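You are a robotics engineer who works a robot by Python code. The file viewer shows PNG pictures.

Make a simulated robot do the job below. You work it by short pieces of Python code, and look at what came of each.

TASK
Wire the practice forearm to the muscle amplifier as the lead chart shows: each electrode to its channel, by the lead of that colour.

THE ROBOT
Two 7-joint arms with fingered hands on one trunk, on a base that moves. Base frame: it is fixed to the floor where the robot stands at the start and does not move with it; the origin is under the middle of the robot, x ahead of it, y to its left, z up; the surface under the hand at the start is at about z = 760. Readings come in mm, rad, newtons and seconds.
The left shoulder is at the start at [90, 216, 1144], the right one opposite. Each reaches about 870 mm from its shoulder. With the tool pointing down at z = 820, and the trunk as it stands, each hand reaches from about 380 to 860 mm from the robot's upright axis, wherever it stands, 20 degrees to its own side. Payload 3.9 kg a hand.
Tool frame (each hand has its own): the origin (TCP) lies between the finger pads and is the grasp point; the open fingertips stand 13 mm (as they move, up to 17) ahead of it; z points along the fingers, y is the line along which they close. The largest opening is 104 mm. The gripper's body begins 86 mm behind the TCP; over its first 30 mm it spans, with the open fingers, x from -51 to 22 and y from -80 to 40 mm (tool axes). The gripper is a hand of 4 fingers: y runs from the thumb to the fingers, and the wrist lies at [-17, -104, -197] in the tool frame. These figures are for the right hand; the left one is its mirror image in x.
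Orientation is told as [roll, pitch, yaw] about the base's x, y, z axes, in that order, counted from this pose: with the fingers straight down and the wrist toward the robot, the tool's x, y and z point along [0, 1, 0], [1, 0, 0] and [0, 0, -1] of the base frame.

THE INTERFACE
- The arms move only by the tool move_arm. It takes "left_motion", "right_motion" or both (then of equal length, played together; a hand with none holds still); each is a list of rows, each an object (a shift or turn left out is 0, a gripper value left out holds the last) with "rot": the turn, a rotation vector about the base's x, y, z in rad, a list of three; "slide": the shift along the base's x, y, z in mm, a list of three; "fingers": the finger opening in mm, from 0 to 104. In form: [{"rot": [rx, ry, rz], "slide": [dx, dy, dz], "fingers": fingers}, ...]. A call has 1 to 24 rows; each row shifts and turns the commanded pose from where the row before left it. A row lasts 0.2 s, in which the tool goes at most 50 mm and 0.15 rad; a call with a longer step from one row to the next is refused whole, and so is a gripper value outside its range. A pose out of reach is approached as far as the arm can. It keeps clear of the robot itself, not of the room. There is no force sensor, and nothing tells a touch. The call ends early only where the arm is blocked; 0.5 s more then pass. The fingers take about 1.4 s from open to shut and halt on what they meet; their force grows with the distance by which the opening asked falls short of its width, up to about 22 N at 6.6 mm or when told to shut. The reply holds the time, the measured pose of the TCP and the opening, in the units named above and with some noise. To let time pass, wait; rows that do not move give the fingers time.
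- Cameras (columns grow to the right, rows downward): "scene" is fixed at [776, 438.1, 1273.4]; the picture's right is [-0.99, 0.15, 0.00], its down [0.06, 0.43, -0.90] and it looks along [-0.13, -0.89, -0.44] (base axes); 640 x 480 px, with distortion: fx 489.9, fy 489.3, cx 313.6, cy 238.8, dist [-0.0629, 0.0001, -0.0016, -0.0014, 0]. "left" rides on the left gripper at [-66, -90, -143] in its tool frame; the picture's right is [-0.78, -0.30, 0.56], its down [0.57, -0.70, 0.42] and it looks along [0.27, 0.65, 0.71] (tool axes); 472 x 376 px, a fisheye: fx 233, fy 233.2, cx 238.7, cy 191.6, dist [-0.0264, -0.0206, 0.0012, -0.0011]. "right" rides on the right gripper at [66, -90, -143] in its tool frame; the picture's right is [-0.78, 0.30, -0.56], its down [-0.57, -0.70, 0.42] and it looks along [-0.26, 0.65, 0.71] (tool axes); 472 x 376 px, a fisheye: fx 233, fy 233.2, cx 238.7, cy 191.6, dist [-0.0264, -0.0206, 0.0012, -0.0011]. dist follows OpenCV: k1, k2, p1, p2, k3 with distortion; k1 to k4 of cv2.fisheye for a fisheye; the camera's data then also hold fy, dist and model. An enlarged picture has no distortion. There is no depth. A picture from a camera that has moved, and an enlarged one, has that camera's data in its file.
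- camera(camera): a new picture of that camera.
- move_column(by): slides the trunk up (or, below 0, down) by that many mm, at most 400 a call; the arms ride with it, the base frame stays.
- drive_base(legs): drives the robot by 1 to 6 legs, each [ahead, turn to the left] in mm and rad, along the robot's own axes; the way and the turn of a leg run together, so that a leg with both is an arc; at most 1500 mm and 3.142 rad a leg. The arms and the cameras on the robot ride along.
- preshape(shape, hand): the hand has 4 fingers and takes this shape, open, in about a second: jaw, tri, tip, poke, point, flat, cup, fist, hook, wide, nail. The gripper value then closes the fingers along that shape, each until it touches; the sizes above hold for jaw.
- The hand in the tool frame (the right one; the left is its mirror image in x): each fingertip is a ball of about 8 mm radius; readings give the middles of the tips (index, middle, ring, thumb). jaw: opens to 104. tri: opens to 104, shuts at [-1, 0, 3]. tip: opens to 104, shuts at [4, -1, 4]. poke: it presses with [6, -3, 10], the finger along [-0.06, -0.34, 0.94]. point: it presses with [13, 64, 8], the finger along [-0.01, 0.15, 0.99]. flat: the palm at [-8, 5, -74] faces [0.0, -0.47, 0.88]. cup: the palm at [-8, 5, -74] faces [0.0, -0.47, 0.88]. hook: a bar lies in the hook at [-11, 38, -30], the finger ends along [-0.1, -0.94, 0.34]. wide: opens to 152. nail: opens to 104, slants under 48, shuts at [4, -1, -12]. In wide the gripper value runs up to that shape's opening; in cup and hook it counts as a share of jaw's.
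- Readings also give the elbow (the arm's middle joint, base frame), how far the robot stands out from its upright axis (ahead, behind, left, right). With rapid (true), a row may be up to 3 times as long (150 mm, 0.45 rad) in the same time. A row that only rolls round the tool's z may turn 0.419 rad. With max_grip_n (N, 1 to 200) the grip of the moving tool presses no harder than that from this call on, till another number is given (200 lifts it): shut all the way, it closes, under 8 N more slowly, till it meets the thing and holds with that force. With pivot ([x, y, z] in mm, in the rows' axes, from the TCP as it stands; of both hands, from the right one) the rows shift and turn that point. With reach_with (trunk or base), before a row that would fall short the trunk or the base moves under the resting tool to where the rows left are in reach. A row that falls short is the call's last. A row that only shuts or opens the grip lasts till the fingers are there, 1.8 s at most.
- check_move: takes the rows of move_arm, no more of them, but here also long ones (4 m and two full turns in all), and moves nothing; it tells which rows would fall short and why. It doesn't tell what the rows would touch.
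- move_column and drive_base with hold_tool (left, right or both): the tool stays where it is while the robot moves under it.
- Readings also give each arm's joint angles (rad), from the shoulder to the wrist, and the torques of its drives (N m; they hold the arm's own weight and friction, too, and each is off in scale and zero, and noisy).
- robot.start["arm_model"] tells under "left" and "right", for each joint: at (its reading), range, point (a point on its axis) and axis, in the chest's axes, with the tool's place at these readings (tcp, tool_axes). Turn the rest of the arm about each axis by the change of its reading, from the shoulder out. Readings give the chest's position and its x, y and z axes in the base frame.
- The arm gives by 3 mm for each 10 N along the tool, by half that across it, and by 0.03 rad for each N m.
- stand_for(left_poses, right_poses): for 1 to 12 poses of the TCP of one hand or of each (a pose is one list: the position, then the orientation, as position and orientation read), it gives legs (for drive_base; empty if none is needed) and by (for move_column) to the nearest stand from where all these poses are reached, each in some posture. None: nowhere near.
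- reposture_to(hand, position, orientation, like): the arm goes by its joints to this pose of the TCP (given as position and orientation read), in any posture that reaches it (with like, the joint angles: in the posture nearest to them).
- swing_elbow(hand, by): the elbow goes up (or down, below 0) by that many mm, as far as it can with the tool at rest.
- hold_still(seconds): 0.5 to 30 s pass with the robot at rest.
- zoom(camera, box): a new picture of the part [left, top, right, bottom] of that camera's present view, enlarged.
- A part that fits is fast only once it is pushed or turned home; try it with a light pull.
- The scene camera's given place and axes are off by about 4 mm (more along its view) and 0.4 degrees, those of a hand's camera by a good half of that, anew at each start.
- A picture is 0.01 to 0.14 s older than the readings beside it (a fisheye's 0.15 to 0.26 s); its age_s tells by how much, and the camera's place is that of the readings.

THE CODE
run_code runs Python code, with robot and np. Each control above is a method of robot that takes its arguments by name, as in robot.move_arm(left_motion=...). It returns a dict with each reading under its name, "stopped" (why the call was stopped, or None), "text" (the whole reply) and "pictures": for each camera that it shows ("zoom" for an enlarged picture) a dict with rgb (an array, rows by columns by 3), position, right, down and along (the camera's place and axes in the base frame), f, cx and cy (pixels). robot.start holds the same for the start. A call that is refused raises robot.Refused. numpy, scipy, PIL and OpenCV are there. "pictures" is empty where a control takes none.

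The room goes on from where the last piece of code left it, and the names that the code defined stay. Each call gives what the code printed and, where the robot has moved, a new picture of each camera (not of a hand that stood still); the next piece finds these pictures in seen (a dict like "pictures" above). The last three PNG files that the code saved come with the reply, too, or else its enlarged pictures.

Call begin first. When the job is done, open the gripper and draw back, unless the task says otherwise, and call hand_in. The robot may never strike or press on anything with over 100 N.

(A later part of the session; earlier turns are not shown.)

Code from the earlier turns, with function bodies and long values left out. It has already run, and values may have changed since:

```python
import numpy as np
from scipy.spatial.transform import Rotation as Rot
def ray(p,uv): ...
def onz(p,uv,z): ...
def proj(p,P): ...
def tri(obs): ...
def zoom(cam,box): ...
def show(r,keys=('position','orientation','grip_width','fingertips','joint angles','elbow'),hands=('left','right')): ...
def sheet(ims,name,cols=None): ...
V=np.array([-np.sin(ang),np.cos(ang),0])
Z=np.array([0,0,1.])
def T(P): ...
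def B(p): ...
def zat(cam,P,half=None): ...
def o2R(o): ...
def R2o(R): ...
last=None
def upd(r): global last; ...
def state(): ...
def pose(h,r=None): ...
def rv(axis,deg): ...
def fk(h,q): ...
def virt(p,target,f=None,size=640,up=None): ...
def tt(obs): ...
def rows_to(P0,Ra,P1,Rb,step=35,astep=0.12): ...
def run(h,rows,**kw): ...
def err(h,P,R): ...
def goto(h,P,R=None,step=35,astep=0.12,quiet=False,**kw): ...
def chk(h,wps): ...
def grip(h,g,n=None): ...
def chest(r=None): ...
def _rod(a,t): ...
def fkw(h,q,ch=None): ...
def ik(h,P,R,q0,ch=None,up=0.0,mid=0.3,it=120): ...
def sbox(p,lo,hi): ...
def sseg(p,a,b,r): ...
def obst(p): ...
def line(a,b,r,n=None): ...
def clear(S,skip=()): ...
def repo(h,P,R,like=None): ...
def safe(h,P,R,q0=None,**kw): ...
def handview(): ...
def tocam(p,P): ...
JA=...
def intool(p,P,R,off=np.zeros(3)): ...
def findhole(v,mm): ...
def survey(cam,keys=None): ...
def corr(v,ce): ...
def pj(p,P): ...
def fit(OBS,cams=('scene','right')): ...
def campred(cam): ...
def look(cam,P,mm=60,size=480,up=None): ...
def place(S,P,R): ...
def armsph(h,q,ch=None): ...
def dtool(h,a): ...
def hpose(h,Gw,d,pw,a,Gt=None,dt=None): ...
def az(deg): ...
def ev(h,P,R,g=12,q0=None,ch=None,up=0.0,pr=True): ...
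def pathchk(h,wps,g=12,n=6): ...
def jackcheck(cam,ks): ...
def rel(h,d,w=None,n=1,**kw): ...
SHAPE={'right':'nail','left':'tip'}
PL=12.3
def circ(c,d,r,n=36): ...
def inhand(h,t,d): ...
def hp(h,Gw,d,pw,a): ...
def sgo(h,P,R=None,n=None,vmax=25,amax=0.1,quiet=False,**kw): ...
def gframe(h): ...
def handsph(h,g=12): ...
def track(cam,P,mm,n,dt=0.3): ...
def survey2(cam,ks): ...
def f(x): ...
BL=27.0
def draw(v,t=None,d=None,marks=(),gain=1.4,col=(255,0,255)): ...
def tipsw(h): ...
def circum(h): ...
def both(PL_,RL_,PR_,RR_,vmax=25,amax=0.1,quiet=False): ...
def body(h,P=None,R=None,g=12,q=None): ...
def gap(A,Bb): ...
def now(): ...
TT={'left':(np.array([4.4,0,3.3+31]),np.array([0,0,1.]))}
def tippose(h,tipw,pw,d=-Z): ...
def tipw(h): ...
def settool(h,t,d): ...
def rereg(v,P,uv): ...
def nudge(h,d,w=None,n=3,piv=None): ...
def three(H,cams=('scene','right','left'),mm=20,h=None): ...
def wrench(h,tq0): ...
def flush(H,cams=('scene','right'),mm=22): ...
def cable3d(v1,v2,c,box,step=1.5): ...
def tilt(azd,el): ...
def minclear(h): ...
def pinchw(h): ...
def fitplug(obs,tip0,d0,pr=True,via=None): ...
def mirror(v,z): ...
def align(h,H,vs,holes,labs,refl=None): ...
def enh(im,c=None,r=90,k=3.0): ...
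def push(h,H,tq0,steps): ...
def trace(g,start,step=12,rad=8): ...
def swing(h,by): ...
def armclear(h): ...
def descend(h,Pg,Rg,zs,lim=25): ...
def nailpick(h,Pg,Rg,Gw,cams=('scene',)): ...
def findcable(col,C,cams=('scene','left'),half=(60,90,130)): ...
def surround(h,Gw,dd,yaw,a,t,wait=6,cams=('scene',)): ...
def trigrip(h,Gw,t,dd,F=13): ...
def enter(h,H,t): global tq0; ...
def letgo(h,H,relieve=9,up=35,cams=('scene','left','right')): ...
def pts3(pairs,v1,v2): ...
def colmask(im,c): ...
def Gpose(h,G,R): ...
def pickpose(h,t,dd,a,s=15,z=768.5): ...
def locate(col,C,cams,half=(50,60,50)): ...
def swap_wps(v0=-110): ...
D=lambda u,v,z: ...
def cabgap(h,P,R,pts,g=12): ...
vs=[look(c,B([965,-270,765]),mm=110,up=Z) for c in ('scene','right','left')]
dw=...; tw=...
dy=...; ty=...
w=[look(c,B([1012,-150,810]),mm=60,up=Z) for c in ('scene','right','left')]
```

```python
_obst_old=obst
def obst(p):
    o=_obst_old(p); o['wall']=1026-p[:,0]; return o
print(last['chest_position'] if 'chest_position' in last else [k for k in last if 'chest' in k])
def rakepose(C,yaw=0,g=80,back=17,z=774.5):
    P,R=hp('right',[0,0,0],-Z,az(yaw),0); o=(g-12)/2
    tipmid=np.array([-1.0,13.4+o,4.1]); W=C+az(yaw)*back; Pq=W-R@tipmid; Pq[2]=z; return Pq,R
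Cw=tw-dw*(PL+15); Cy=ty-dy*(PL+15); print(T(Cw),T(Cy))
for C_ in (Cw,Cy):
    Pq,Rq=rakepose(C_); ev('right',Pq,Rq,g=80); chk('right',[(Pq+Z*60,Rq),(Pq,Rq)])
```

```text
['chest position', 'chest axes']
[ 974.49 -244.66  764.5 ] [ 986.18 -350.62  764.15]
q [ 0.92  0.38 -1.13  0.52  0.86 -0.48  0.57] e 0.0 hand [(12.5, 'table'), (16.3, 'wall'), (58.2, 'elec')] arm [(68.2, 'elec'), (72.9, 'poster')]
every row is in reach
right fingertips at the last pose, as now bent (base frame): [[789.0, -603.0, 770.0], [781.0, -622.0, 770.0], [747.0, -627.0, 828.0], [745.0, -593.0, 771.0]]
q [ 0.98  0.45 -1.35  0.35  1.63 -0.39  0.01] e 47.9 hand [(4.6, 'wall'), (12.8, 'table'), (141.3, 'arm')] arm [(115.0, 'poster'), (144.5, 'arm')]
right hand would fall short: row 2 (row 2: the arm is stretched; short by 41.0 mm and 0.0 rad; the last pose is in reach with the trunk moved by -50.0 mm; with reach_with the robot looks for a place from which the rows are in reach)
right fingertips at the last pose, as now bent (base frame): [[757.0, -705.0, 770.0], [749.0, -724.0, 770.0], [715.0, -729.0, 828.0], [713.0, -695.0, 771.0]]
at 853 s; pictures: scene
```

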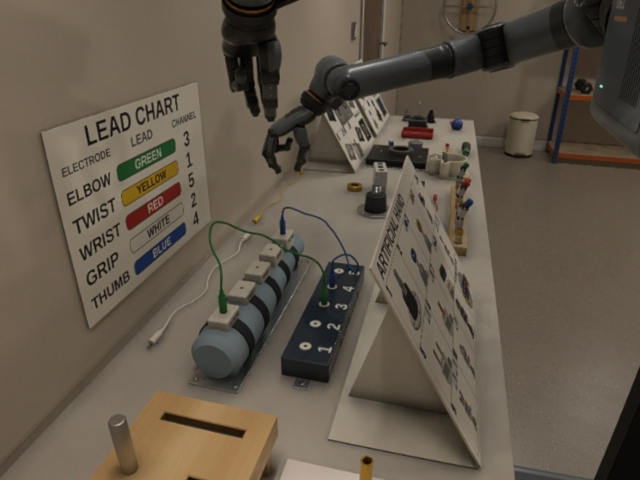

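```python
g=[look(c,B([760,-100,860]),mm=130,up=Z) for c in ('scene','left')]
BC=cable3d(g[0],g[1],'blue',[(640,860),(-200,0),(800,980)],2); BC=BC[(BC[:,2]>800)]
print(len(BC))
for u in range(650,850,15):
    m=BC[(abs(BC[:,0]-u)<4)&(BC[:,1]<-70)]
    if len(m): print(u,np.round(np.median(m,0)),len(m))
upd(robot.move_column(by=-60)); print(last['chest position']); now()
for yaw in (0,12,20):
    Pq,Rq=rakepose(Cw,yaw); print(yaw,cabgap('right',Pq,Rq,BC,80),cabgap('right',Pq-az(yaw)*50,Rq,BC,80))
Pq,Rq=rakepose(Cy); ev('right',Pq,Rq,g=80); chk('right',[(Pq+Z*60,Rq),(Pq,Rq)]);
```

```text
5607
665 [668. -77. 817.] 10
680 [680. -76. 814.] 101
695 [ 696. -106.  816.] 306
710 [ 710. -134.  820.] 159
725 [ 724. -140.  844.] 82
740 [ 740. -140.  866.] 39
755 [ 755. -136.  884.] 46
770 [ 770. -124.  896.] 31
785 [ 784. -110.  904.] 51
800 [ 800. -104.  912.] 30
815 [816. -86. 918.] 202
830 [ 830. -108.  876.] 567
845 [ 844. -140.  848.] 103
[180.3, -78.0, 1216.5]
left hand [(175.4, 'wall'), (176.4, 'poster')] arm [(232.0, 'poster'), (269.7, 'wall')]
right hand [(97.7, 'wall'), (112.5, 'table')] arm [(153.7, 'poster'), (206.4, 'rack')]
between 265
0 (np.float64(46.7), array([ 830., -114.,  896.])) (np.float64(40.8), array([ 776., -120.,  900.]))
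12 (np.float64(68.8), array([ 832., -122.,  884.])) (np.float64(68.1), array([ 762., -134.,  888.]))
20 (np.float64(86.1), array([ 830., -128.,  874.])) (np.float64(90.0), array([ 758., -140.,  880.]))
q [ 0.95  0.57 -1.02  0.56  1.14 -0.56  0.21] e 0.0 hand [(4.6, 'wall'), (12.8, 'table'), (141.3, 'arm')] arm [(130.8, 'poster'), (137.0, 'wall')]
every row is in reach
right fingertips at the last pose, as now bent (base frame): [[756.0, -705.0, 770.0], [749.0, -724.0, 770.0], [714.0, -730.0, 828.0], [712.0, -696.0, 771.0]]
at 854 s; pictures: scene, right, left, 1065_zoom.png, 1066_zoom.png
```

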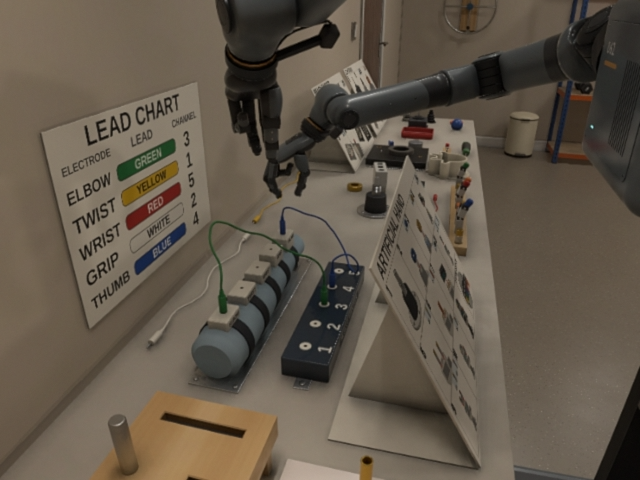

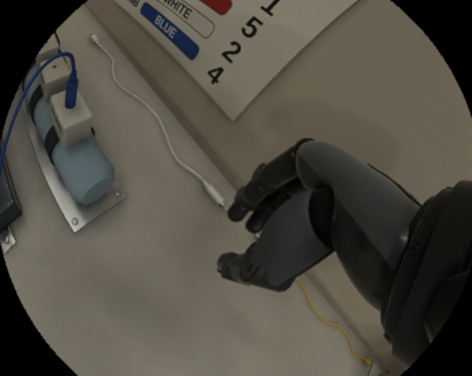

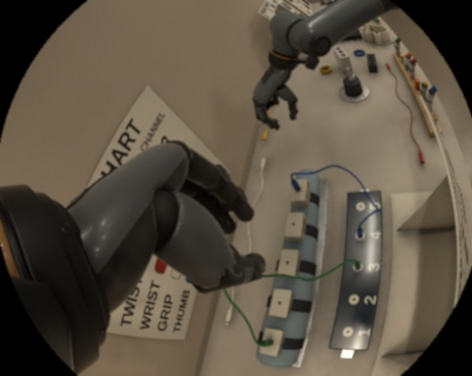

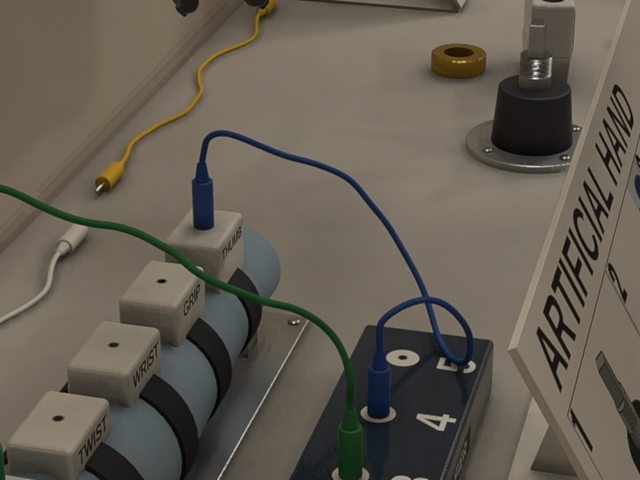

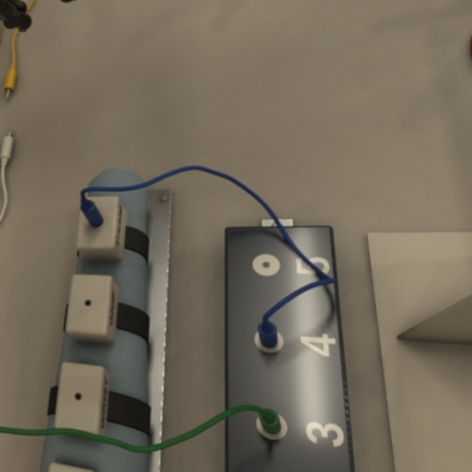

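```python
grip('right',80,200)
Pq,Rq=rakepose(Cw,0,back=18); pathchk('right',[(Pq+D(-15,0,70),Rq),(Pq+Z*18,Rq)],80)
sgo('right',Pq+D(-15,0,70),Rq,vmax=15); sgo('right',Pq+Z*18,Rq,vmax=10); now()
vs=[look(c,Cw+Z*10,mm=55,up=Z) for c in ('scene','right','left')]
sheet([draw(v,tw,dw,[np.r_[p[:2],769] for p in tipsw('right')]) for v in vs],'a.png'); print([T(p) for p in tipsw('right')])
```

```text
right grip 80.8 [[10.9, 48.4, 4.2], [-10.5, 47.6, 3.8], [-30.7, -6.9, -54.4], [0.2, -49.1, 3.2]]
path: hand (15.3, 'wall') arm (82.1, 'elec') ik 0.0 q [ 0.87  0.62 -1.04  0.97  0.74 -0.71  0.71]
right at [ 931.68 -243.74  844.6 ] err [-1.59  0.08 -0.1 ] 0.33 elbow [ 496.53 -370.93 1094.3 ] q [0.845, 0.761, -0.983, 1.232, 0.712, -0.846, 0.777]
right at [ 943.82 -243.75  791.7 ] err [1.27 0.09 0.8 ] 0.3 elbow [ 509.3  -335.91 1075.9 ] q [0.859, 0.623, -1.021, 0.984, 0.709, -0.717, 0.721]
left hand [(174.7, 'wall'), (177.1, 'poster')] arm [(231.2, 'poster'), (270.2, 'wall')]
right hand [(29.8, 'table'), (37.8, 'wall')] arm [(80.9, 'elec'), (89.8, 'arm')]
between 218
[array([ 992.27, -233.05,  787.66]), array([ 991.38, -254.44,  788.03]), array([ 936.63, -274.48,  846.05]), array([ 894.73, -243.34,  788.35])]
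at 860 s; pictures: scene, right, a.png
```

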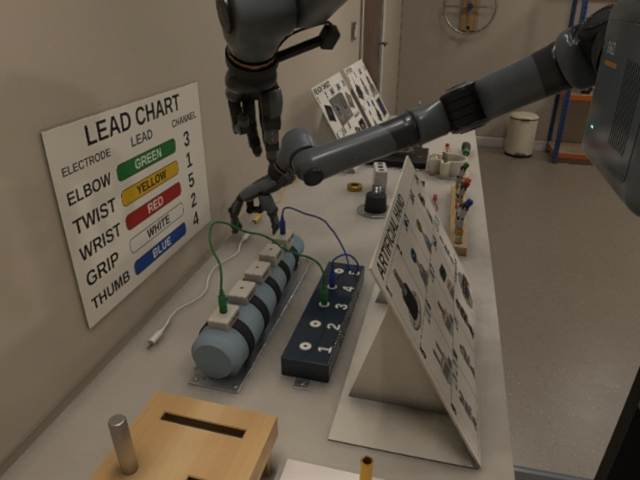

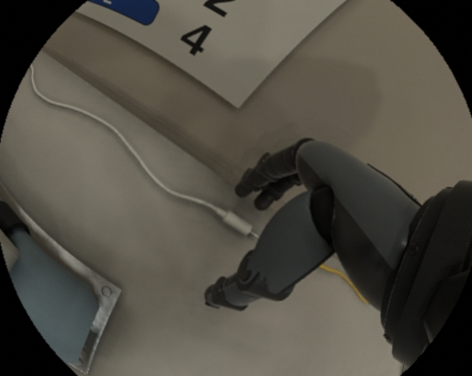

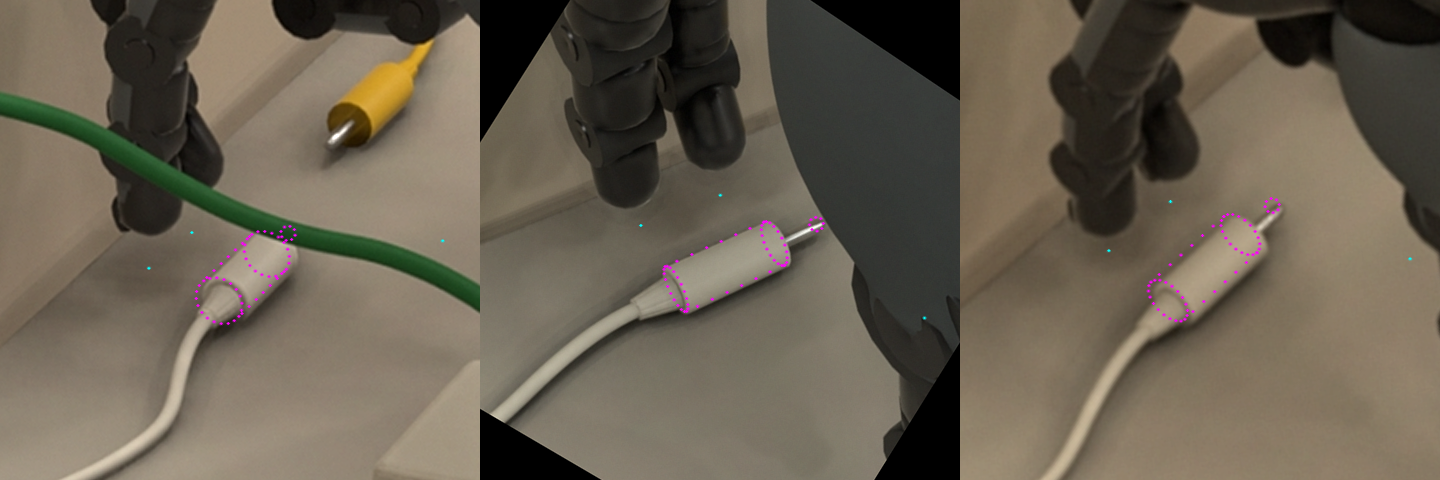

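```python
sgo('right',Pq+D(0,-2.5,0),Rq,vmax=6)
ims=[draw(look(c,Cw+Z*5,mm=45,up=Z)) for c in ('scene','right')]
sgo('right',Pq+D(-45,-2.5,0),Rq,vmax=6)
ims+=[draw(look(c,Cw+D(-40,0,5),mm=45,up=Z)) for c in ('left','right')]
sheet(ims,'a.png',2)
```

```text
right at [ 943.77 -245.63  774.9 ] err [ 1.32 -0.53 -0.4 ] 0.49 elbow [ 509.82 -320.71 1074.8 ] q [0.867, 0.579, -1.031, 0.897, 0.74, -0.675, 0.672]
right at [ 899.35 -245.74  774.6 ] err [ 0.74 -0.42 -0.1 ] 0.22 elbow [ 477.61 -366.91 1067.  ] q [0.733, 0.724, -1.014, 1.201, 0.593, -0.744, 0.848]
at 864 s; pictures: scene, right, a.png
```

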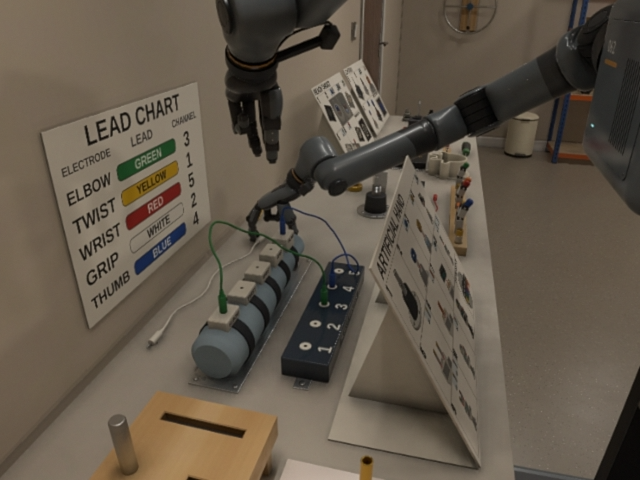

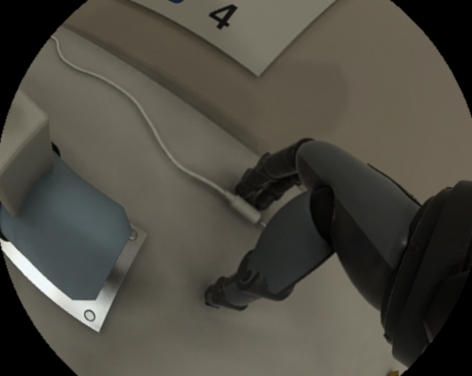

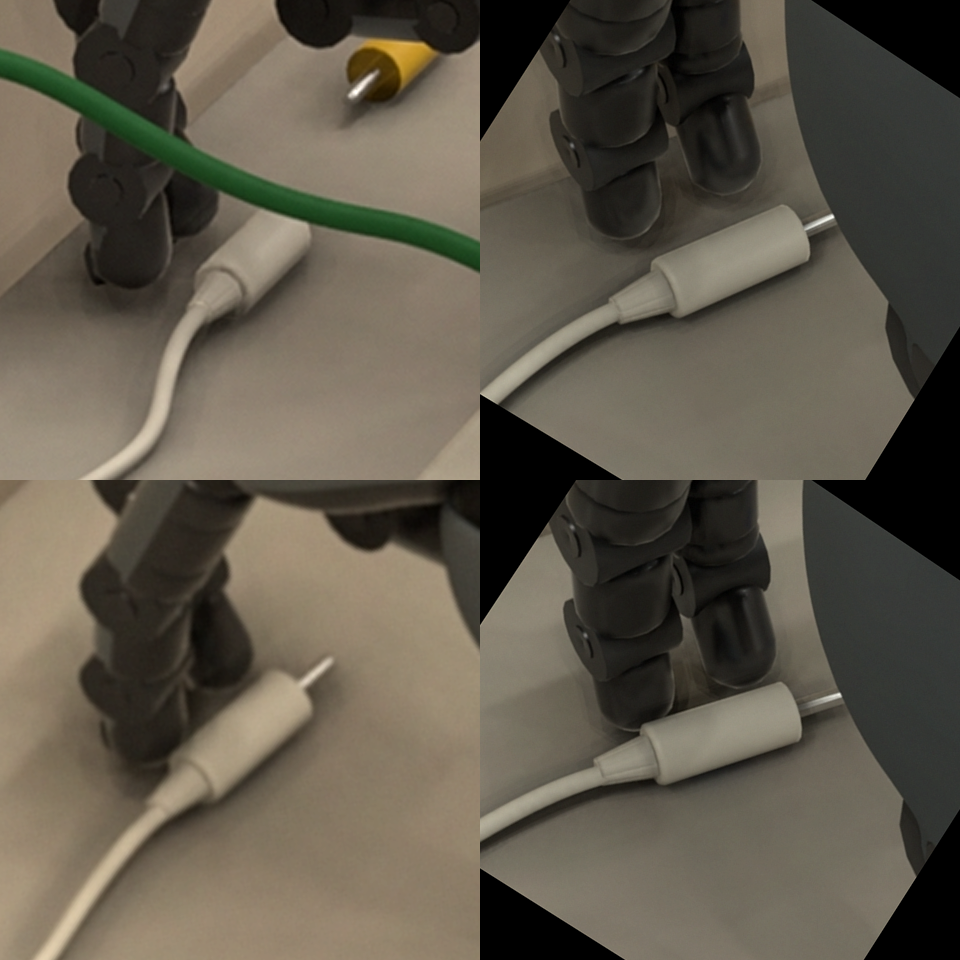

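```python
P,R=pose('right'); sgo('right',P+D(6,0,0),vmax=6); sgo('right',P+D(10,-10,50),vmax=12)
grip('right',88,200)
Py,Ry=rakepose(Cy,0,g=88,back=15); pathchk('right',[(Py+D(-20,0,55),Ry),(Py+D(-5,0,20),Ry)],88)
sgo('right',Py+D(-20,0,55),Ry,vmax=15); sgo('right',Py+D(-5,0,20),Ry,vmax=8)
vs=[look(c,Cy+D(10,0,10),mm=50,up=Z) for c in ('scene','right','left')]
sheet([draw(v,ty,dy,[np.r_[p[:2],769] for p in tipsw('right')]) for v in vs],'a.png'); print([T(p) for p in tipsw('right')])
```

```text
right at [ 907.26 -245.1   775.4 ] err [-1.91 -0.64 -0.8 ] 0.11 elbow [ 480.77 -359.95 1065.8 ] q [0.749, 0.707, -1.018, 1.166, 0.609, -0.737, 0.829]
right at [ 907.68 -256.72  823.  ] err [1.67 0.97 1.6 ] 0.0 elbow [ 477.94 -386.77 1088.3 ] q [0.764, 0.799, -0.969, 1.295, 0.672, -0.827, 0.798]
right grip 88.3 [[12.3, 52.8, 3.7], [-11.3, 51.8, 4.3], [-30.7, -6.9, -54.4], [-0.5, -53.0, 2.1]]
path: hand (12.0, 'wall') arm (120.9, 'poster') ik 0.0 q [ 0.87  0.71 -0.99  0.84  1.   -0.63  0.38]
right at [ 930.98 -348.84  830.2 ] err [-1.21 -0.78 -0.7 ] 0.37 elbow [ 481.2  -392.43 1106.8 ] q [0.822, 0.857, -0.962, 1.098, 0.93, -0.712, 0.517]
right at [ 945.11 -348.41  793.2 ] err [-0.33 -1.21  1.3 ] 0.19 elbow [ 505.98 -357.15 1095.4 ] q [0.871, 0.719, -0.99, 0.853, 0.991, -0.634, 0.391]
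[array([ 997.88, -336.02,  789.37]), array([ 996.92, -359.62,  788.82]), array([ 938.38, -379.01,  847.67]), array([ 892.11, -349.01,  791.21])]
at 871 s; pictures: scene, right, a.png
```

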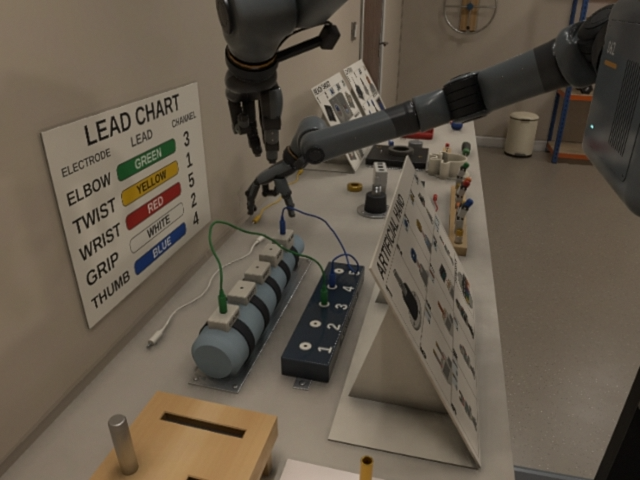

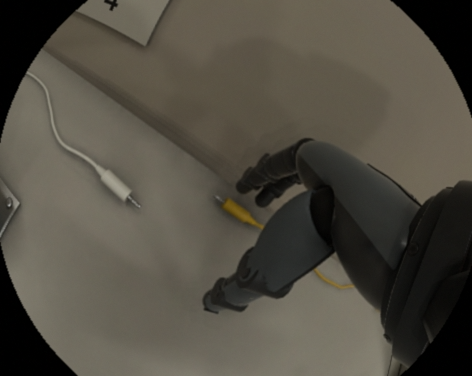

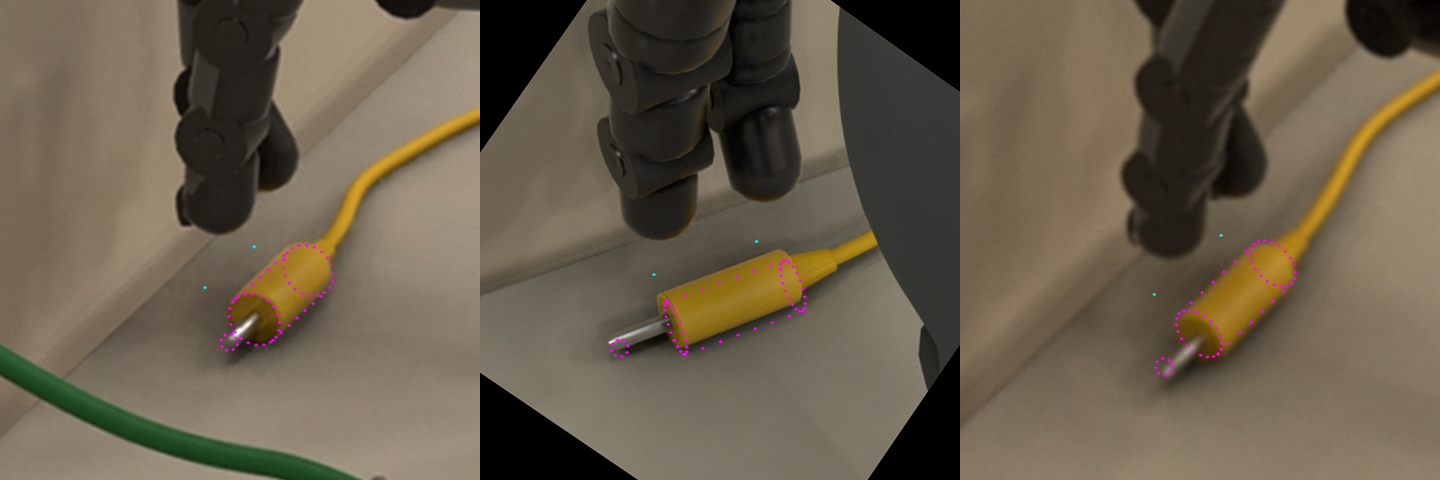

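```python
Py2=Py+D(1.5,-2,0)
sgo('right',Py2+Z*15,Ry,vmax=5); sgo('right',Py2,Ry,vmax=5)
ims=[draw(look(c,Cy+D(5,0,5),mm=45,up=Z)) for c in ('scene','right')]
sgo('right',Py2+D(-55,0,0),Ry,vmax=6)
ims+=[draw(look(c,Cy+D(-45,0,5),mm=45,up=Z)) for c in ('left','right')]
sheet(ims,'a.png',2)
```

```text
right at [ 949.88 -353.52  790.4 ] err [ 1.4  1.9 -0.9] 0.16 elbow [ 512.72 -345.66 1093.  ] q [0.901, 0.679, -0.991, 0.761, 1.04, -0.616, 0.323]
right at [ 952.1  -351.12  774.9 ] err [-0.82 -0.49 -0.4 ] 0.19 elbow [ 515.79 -325.84 1092.9 ] q [0.922, 0.611, -0.998, 0.641, 1.084, -0.578, 0.253]
right at [ 896.59 -350.87  774.4 ] err [-0.31 -0.74  0.1 ] 0.33 elbow [ 460.8  -402.18 1083.1 ] q [0.7, 0.86, -0.972, 1.141, 0.824, -0.625, 0.602]
at 877 s; pictures: scene, right, a.png
```

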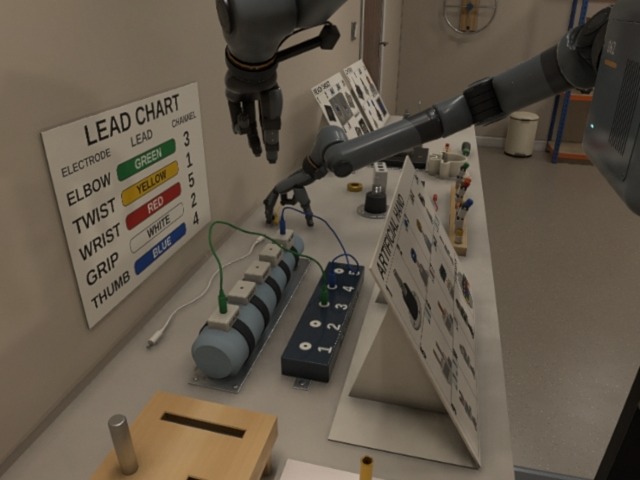

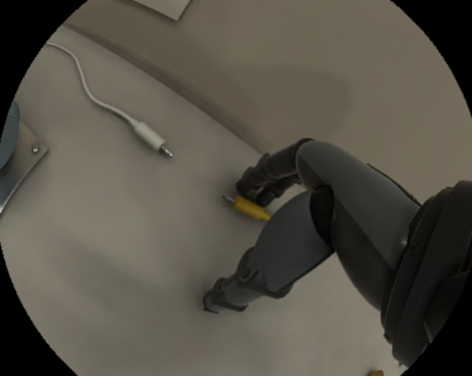

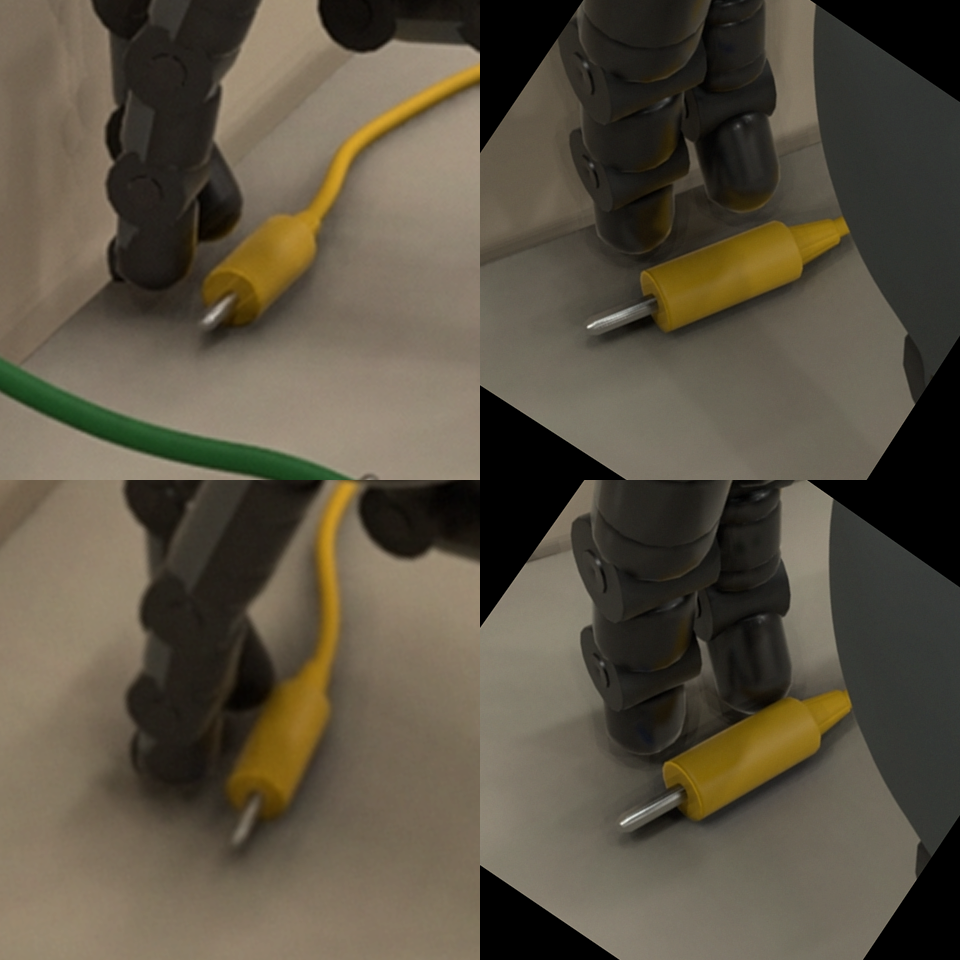

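```python
P,R=pose('right'); sgo('right',P+D(6,0,0),vmax=6); sgo('right',P+D(10,10,80),vmax=12)
g=[look(c,B([810,100,900]),mm=140,up=Z) for c in ('scene','left')]
GC=cable3d(g[0],g[1],'green',[(690,900),(-10,200),(800,1000)],2); print(len(GC))
for v in range(20,190,12):
    m=GC[abs(GC[:,1]-v)<3]
    if len(m): print(v,np.round(np.median(m,0)),len(m))
TT0={h:(np.array([-s*2.5,-0.5,35.5]),np.array([-s*0.1,-0.07,0.992])) for h,s in (('right',1),('left',-1))}
TT.update({h:TT0[h] for h in TT0})
ch0=None
for k,opts in ((2,(('right',(85,100,110)),('left',(-75,-90,-105)))),('GRIP',(('right',(20,60)),('left',(-20,-60)))),('WRIST',(('right',(-15,0,20,60)),('left',(0,-30,-60,-90)))),('TWIST',(('right',(0,30,60,90)),('left',(0,-30,-60,-90)))),(5,(('right',(70,85,100)),('left',(-75,-90,-105))))):
    for h,ys in opts:
        print(k,h,[(y,float(cabgap(h,*tippose(h,B(JA[k])-Z*12,az(y)),GC)[0]),float(cabgap(h,*tippose(h,B(JA[k])-Z*12,az(y)),BC[(BC[:,1]>-125)|(BC[:,0]<800)])[0])) for y in ys])
```

```text
right at [ 903.71 -352.65  774.9 ] err [-1.12  1.78 -0.5 ] 0.0 elbow [ 468.96 -396.4  1084.2 ] q [0.719, 0.841, -0.976, 1.103, 0.843, -0.621, 0.578]
right at [ 904.18 -339.34  854.3 ] err [ 2.41 -1.54  0.1 ] 0.0 elbow [ 461.85 -421.93 1108.7 ] q [0.745, 0.963, -0.908, 1.328, 0.862, -0.794, 0.627]
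4278
20 [712.  20. 816.] 317
32 [710.  32. 842.] 439
44 [734.  42. 896.] 59
56 [886.  56. 808.] 189
68 [788.  68. 934.] 291
104 [870. 104. 958.] 122
116 [866. 116. 944.] 108
128 [856. 128. 932.] 79
140 [844. 140. 926.] 61
152 [796. 152. 982.] 132
164 [830. 164. 918.] 63
176 [826. 176. 876.] 465
2 right [(85, -11.5, -5.7), (100, -11.2, 13.0), (110, -10.9, 17.5)]
2 left [(-75, 4.0, 56.3), (-90, -7.5, 56.1), (-105, -32.8, 55.5)]
GRIP right [(20, 83.0, 1.7), (60, 68.6, -13.0)]
GRIP left [(-20, 49.8, 32.8), (-60, 34.9, 14.2)]
WRIST right [(-15, 9.0, 51.7), (0, 19.1, 51.7), (20, 20.9, 56.2), (60, 3.7, 44.8)]
WRIST left [(0, 9.2, 73.0), (-30, -7.3, 82.8), (-60, -15.0, 71.5), (-90, -9.6, 66.6)]
TWIST right [(0, -5.2, 79.3), (30, -8.2, 70.0), (60, -12.8, 77.9), (90, -13.0, 92.3)]
TWIST left [(0, -15.4, 90.8), (-30, -12.8, 131.1), (-60, -15.0, 138.4), (-90, -13.7, 126.9)]
5 right [(70, 80.0, -6.8), (85, 78.9, -8.2), (100, 74.7, -5.3)]
5 left [(-75, 39.2, -10.4), (-90, 36.3, -8.3), (-105, 38.4, -6.4)]
at 881 s; pictures: scene, right, 1103_zoom.png, 1104_zoom.png
```

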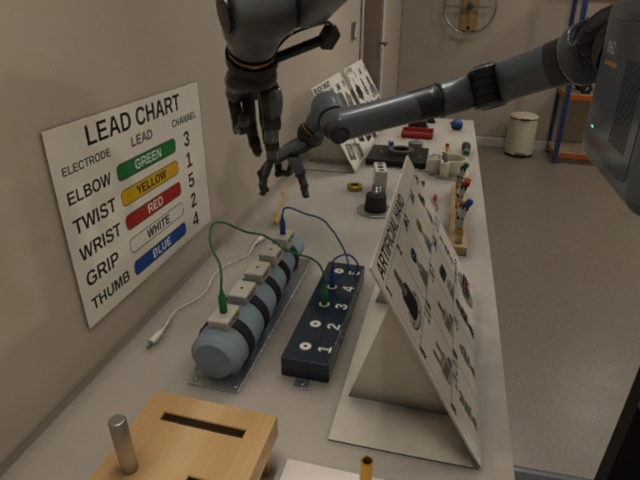

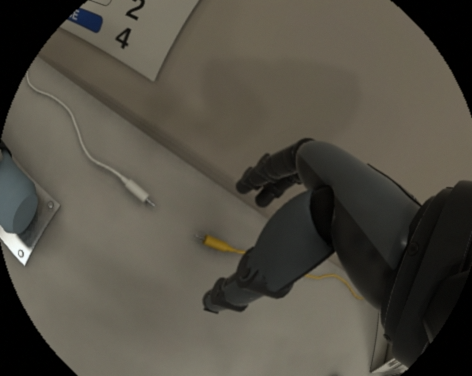

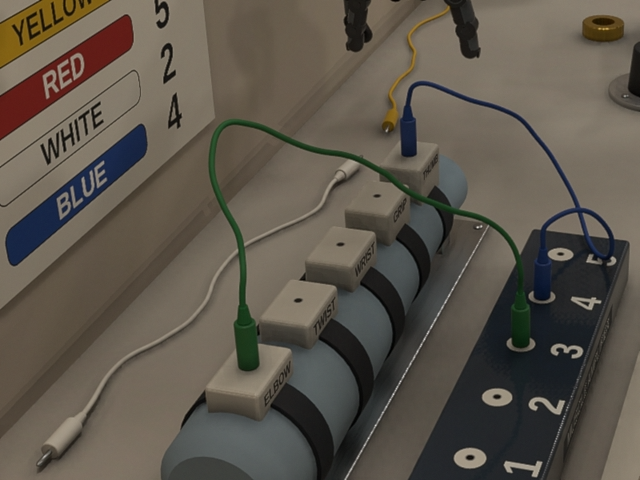

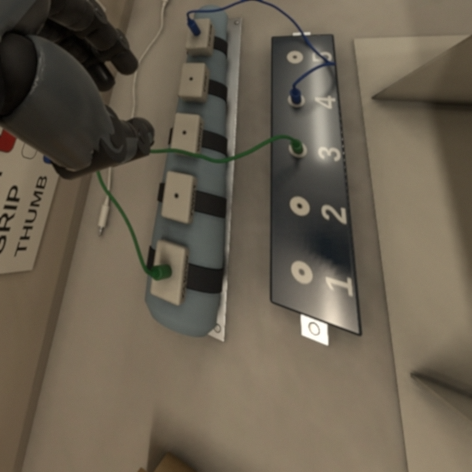

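```python
upd(robot.preshape(shape='nail',hand='right')); SHAPE['right']='nail'; grip('right',23,200)
Gw,Pg,Rg=pickpose('right',B([933,-272,765.3]),az(-92),90)
ev('right',Pg,Rg,23); print(cabgap('right',Pg,Rg,BC,23))
pathchk('right',[(Pg+D(0,-10,60),Rg)],23); sgo('right',Pg+D(0,-10,60),Rg)
vs=[look(c,B([933,-250,765]),mm=40,up=Z) for c in ('right','left','scene')]
sheet([draw(v) for v in vs],'a.png')
```

```text
right grip 23.2 [[9.0, 15.9, -12.8], [-10.8, -3.1, -45.8], [-30.7, -6.9, -54.4], [1.9, -20.2, -14.0]]
q [ 0.79  0.52 -1.    0.9   0.39 -0.79  1.15] e 0.0 hand [(-1.4, 'table'), (31.8, 'elec'), (35.1, 'wall')] arm [(35.5, 'elec'), (42.1, 'arm')]
(np.float64(22.4), array([ 832., -122.,  884.]))
path: hand (35.1, 'wall') arm (84.4, 'elec') ik 0.0 q [ 0.8   0.66 -0.97  1.13  0.46 -0.92  1.13]
right at [ 934.68 -259.47  815.7 ] err [-0.5   0.24 -0.34] 0.25 elbow [ 495.31 -350.05 1074.5 ] q [0.805, 0.665, -0.972, 1.127, 0.464, -0.916, 1.131]
at 885 s; pictures: scene, right, a.png
```

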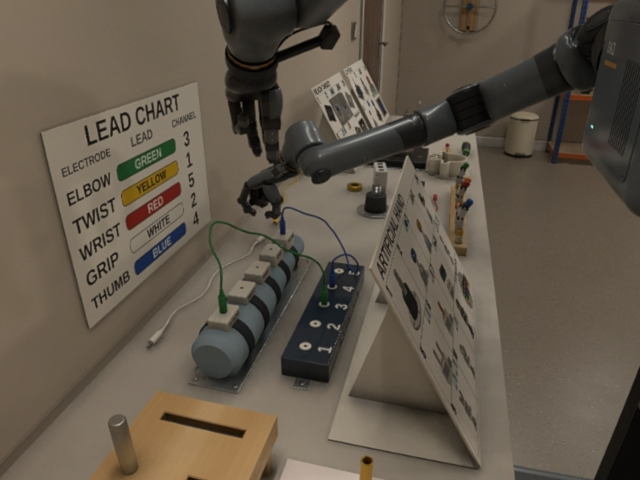

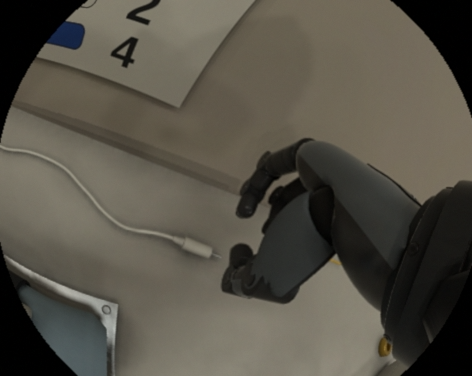

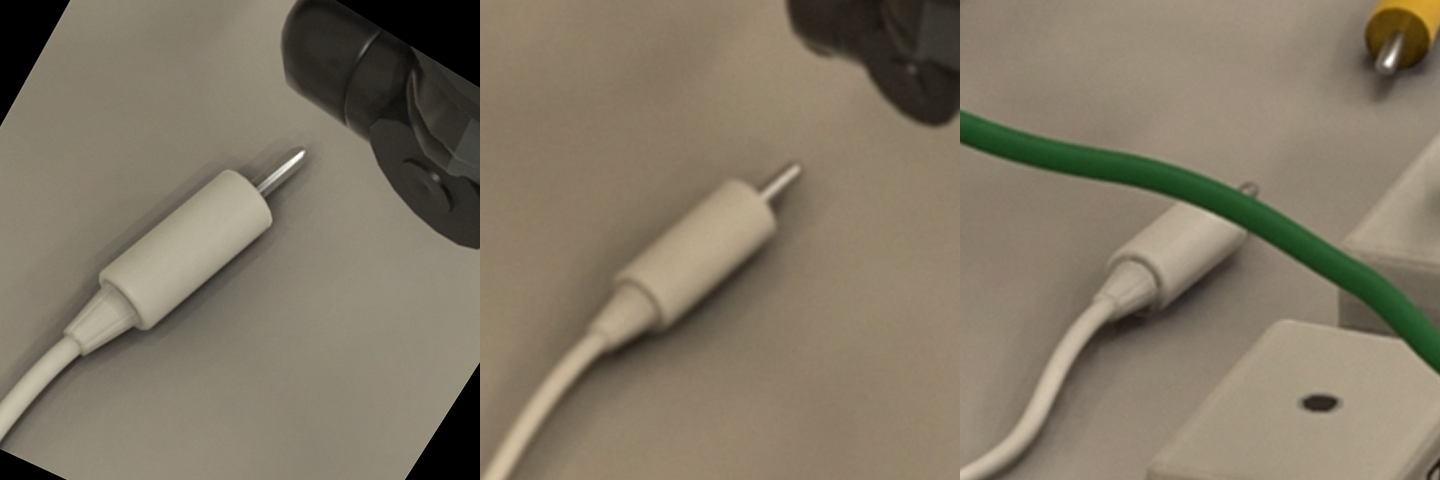

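```python
t,dd=fitplug([(vs[0],{'tip':(299,155),'face':(249,196),'rear':(123,301),'relief':(76,341)}),(vs[1],{'tip':(316,170),'face':(272,207),'rear':(160,302),'relief':(121,336)})],B([933,-272,765.3]),az(-92))
t1=onz(vs[0],(299,155),765.5); t2=onz(vs[0],(123,301),765.5); print(T(t1),T(t2),np.linalg.norm(t1-t2))
dd=(t1-t2)/np.linalg.norm(t1-t2); t=t1; print(np.degrees(np.arctan2(T(dd)[1],T(dd)[0])))
Gw,Pg,Rg=pickpose('right',t,dd,90)
Rz=Rot.from_rotvec(Z*np.radians(6)).as_matrix(); Rg=Rz@Rg; Pg=Gw+Rz@(Pg-Gw)
print(cabgap('right',Pg,Rg,BC,23)); ev('right',Pg,Rg,23)
descend('right',Pg,Rg,[35,10])
vs=[look(c,Gw,mm=40,up=Z) for c in ('right','left','scene')]
sheet([draw(v,t,dd,tipsw('right')+[np.r_[p[:2],768.5] for p in tipsw('right')]) for v in vs],'a.png')
```

```text
fit res [ 2.1  0.9  1.2  0.9  1.5  0.4  1.5  0.3 -2.1 -0.9 -1.9 -0.2 -1.2 -0.5 -1.5 -0.4] tip [ 932.72 -268.81  767.  ] dir [-0.12 -0.99  0.01] 
[ 935.55 -269.1   765.5 ] [ 940.29 -229.15  765.5 ] 40.227082890615655
-96.77856321989795
(np.float64(23.3), array([ 832., -122.,  884.]))
q [ 0.82  0.52 -1.04  0.87  0.43 -0.76  1.14] e 0.0 hand [(-1.4, 'table'), (30.1, 'wall'), (32.5, 'elec')] arm [(34.7, 'elec'), (41.1, 'arm')]
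35 (58.6, 'elec') [ 499.52 -329.84 1062.7 ]
10 (41.3, 'elec') [ 504.5  -313.11 1056.6 ]
at 888 s; pictures: scene, right, a.png
```

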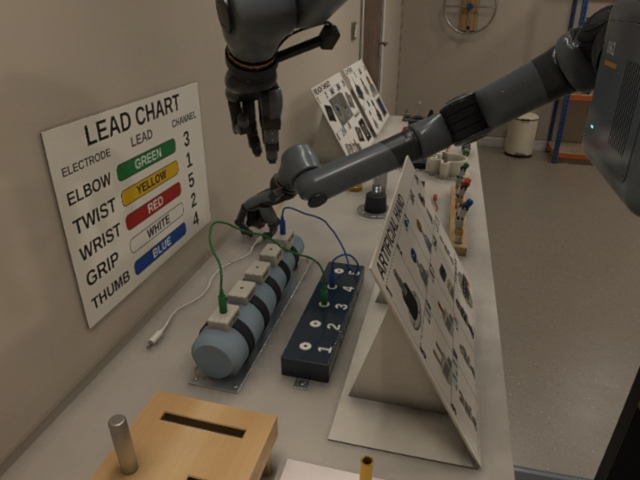

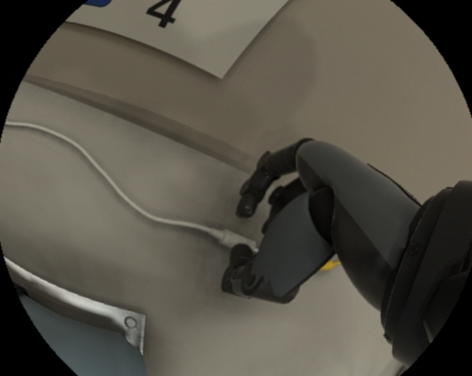

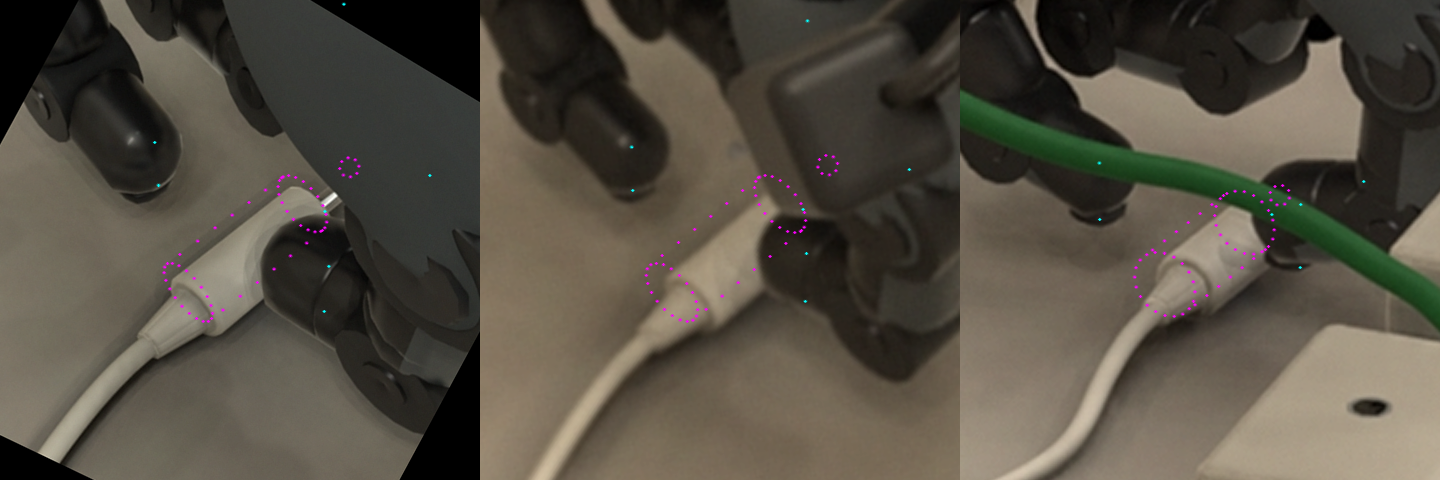

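```python
r0=t-dd*(PL+BL); r1=onz(vs[0],(192,310),765.5); print(T(r1-r0),T(onz(vs[1],(204,304),765.5)-r0),T(onz(vs[2],(222,284),765.5)-r0))
e=D(-3.2,0.5,0); Pg=Pg+e; Gw=Gw+e; t=t+e
nudge('right',e)
nailpick('right',Pg,Rg,Gw)
```

```text
[-2.87  2.27  0.  ] [-3.26  0.97  0.  ] [-2.73 -1.1   0.  ]
moved [-2.41  0.25 -1.2 ] asked [-3.2  0.5  0. ]
down [-0.25  0.72  1.24]
right grip 7.3 [[8.0, 8.8, -11.9], [-10.7, -2.7, -51.3], [-30.1, -6.9, -59.6], [0.6, -15.3, -13.1]]
6.5 [[8.0, 8.8, -11.9], [-10.5, -3.6, -54.6], [-29.9, -6.1, -62.1], [0.2, -15.2, -13.3]]
right grip 5.4 [[8.0, 8.8, -11.9], [-11.1, -1.8, -57.6], [-29.9, -4.4, -64.6], [0.1, -14.4, -14.3]]
at 893 s; pictures: scene, right, a.png
```

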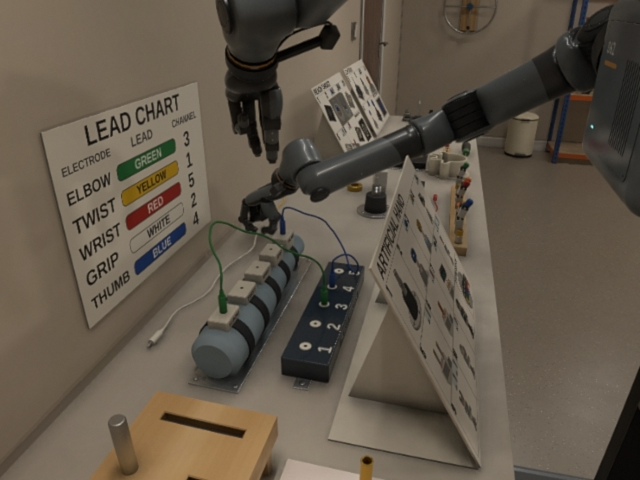

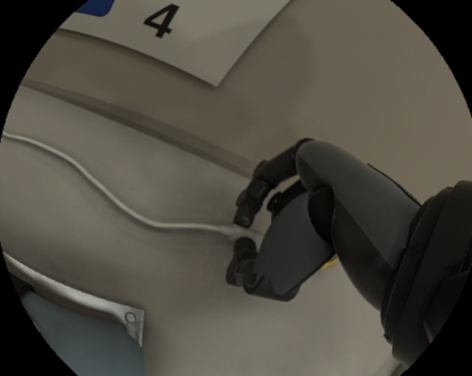

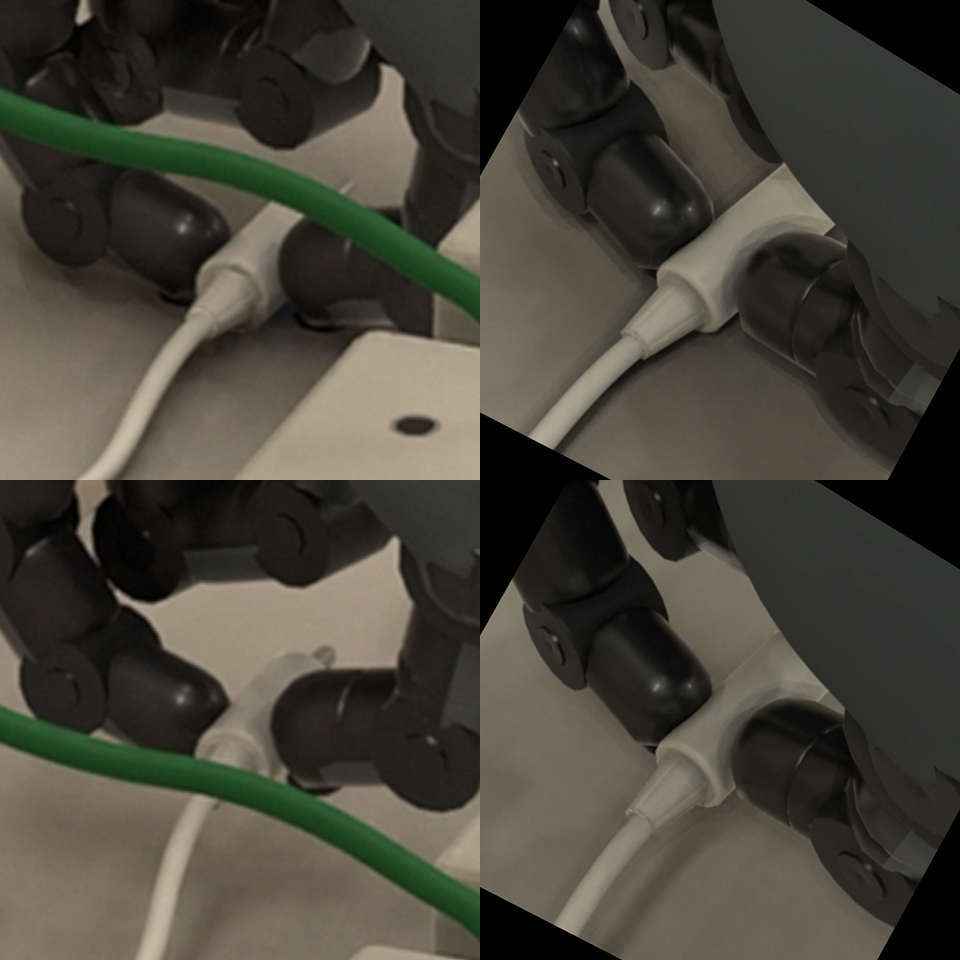

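```python
P,R=pose('right'); sgo('right',P+D(-5,-15,70),vmax=10)
upd(robot.move_column(by=60)); print(last['chest position'])
W2=hp('right',[915,-300,1130],az(-85),az(5),90); W3=hp('right',[895,-270,1330],tilt(-70,20),az(20),90); W4=hp('right',[810,-190,1410],tilt(-65,25),az(25),90)
pathchk('right',[W2,W3,W4]); chk('right',[W2,W3,W4])
LS=hp('left',[850,-70,1045],-Z,az(-50),15)
print([gap(body('left'),body('right',*w)) for w in (W2,W3,W4)]); now()
sheet([draw(look('scene',B([930,-60,850]),mm=220,up=Z))],'a.png')
```

```text
right at [ 930.08 -259.96  850.4 ] err [-0.21 -0.32 -1.7 ] 0.14 elbow [ 494.04 -368.75 1086.9 ] q [0.819, 0.733, -0.953, 1.243, 0.518, -0.991, 1.098]
[180.8, -79.0, 1277.7]
path: hand (45.1, 'wall') arm (135.4, 'poster') ik 0.0 q [ 1.64  1.18 -0.93  1.84  1.13 -1.67  0.61]
every row is in reach
right fingertips at the last pose, as now bent (base frame): [[676.0, -499.0, 1410.0], [659.0, -495.0, 1457.0], [651.0, -508.0, 1470.0], [652.0, -500.0, 1410.0]]
[222.84352520790617, 247.77291010000198, 203.90177706168492]
left hand [(175.2, 'wall'), (204.8, 'poster')] arm [(270.2, 'wall'), (285.0, 'poster')]
right hand [(42.7, 'wall'), (138.5, 'elec')] arm [(117.1, 'poster'), (170.6, 'elec')]
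between 192
at 898 s; pictures: scene, right, left, a.png
```

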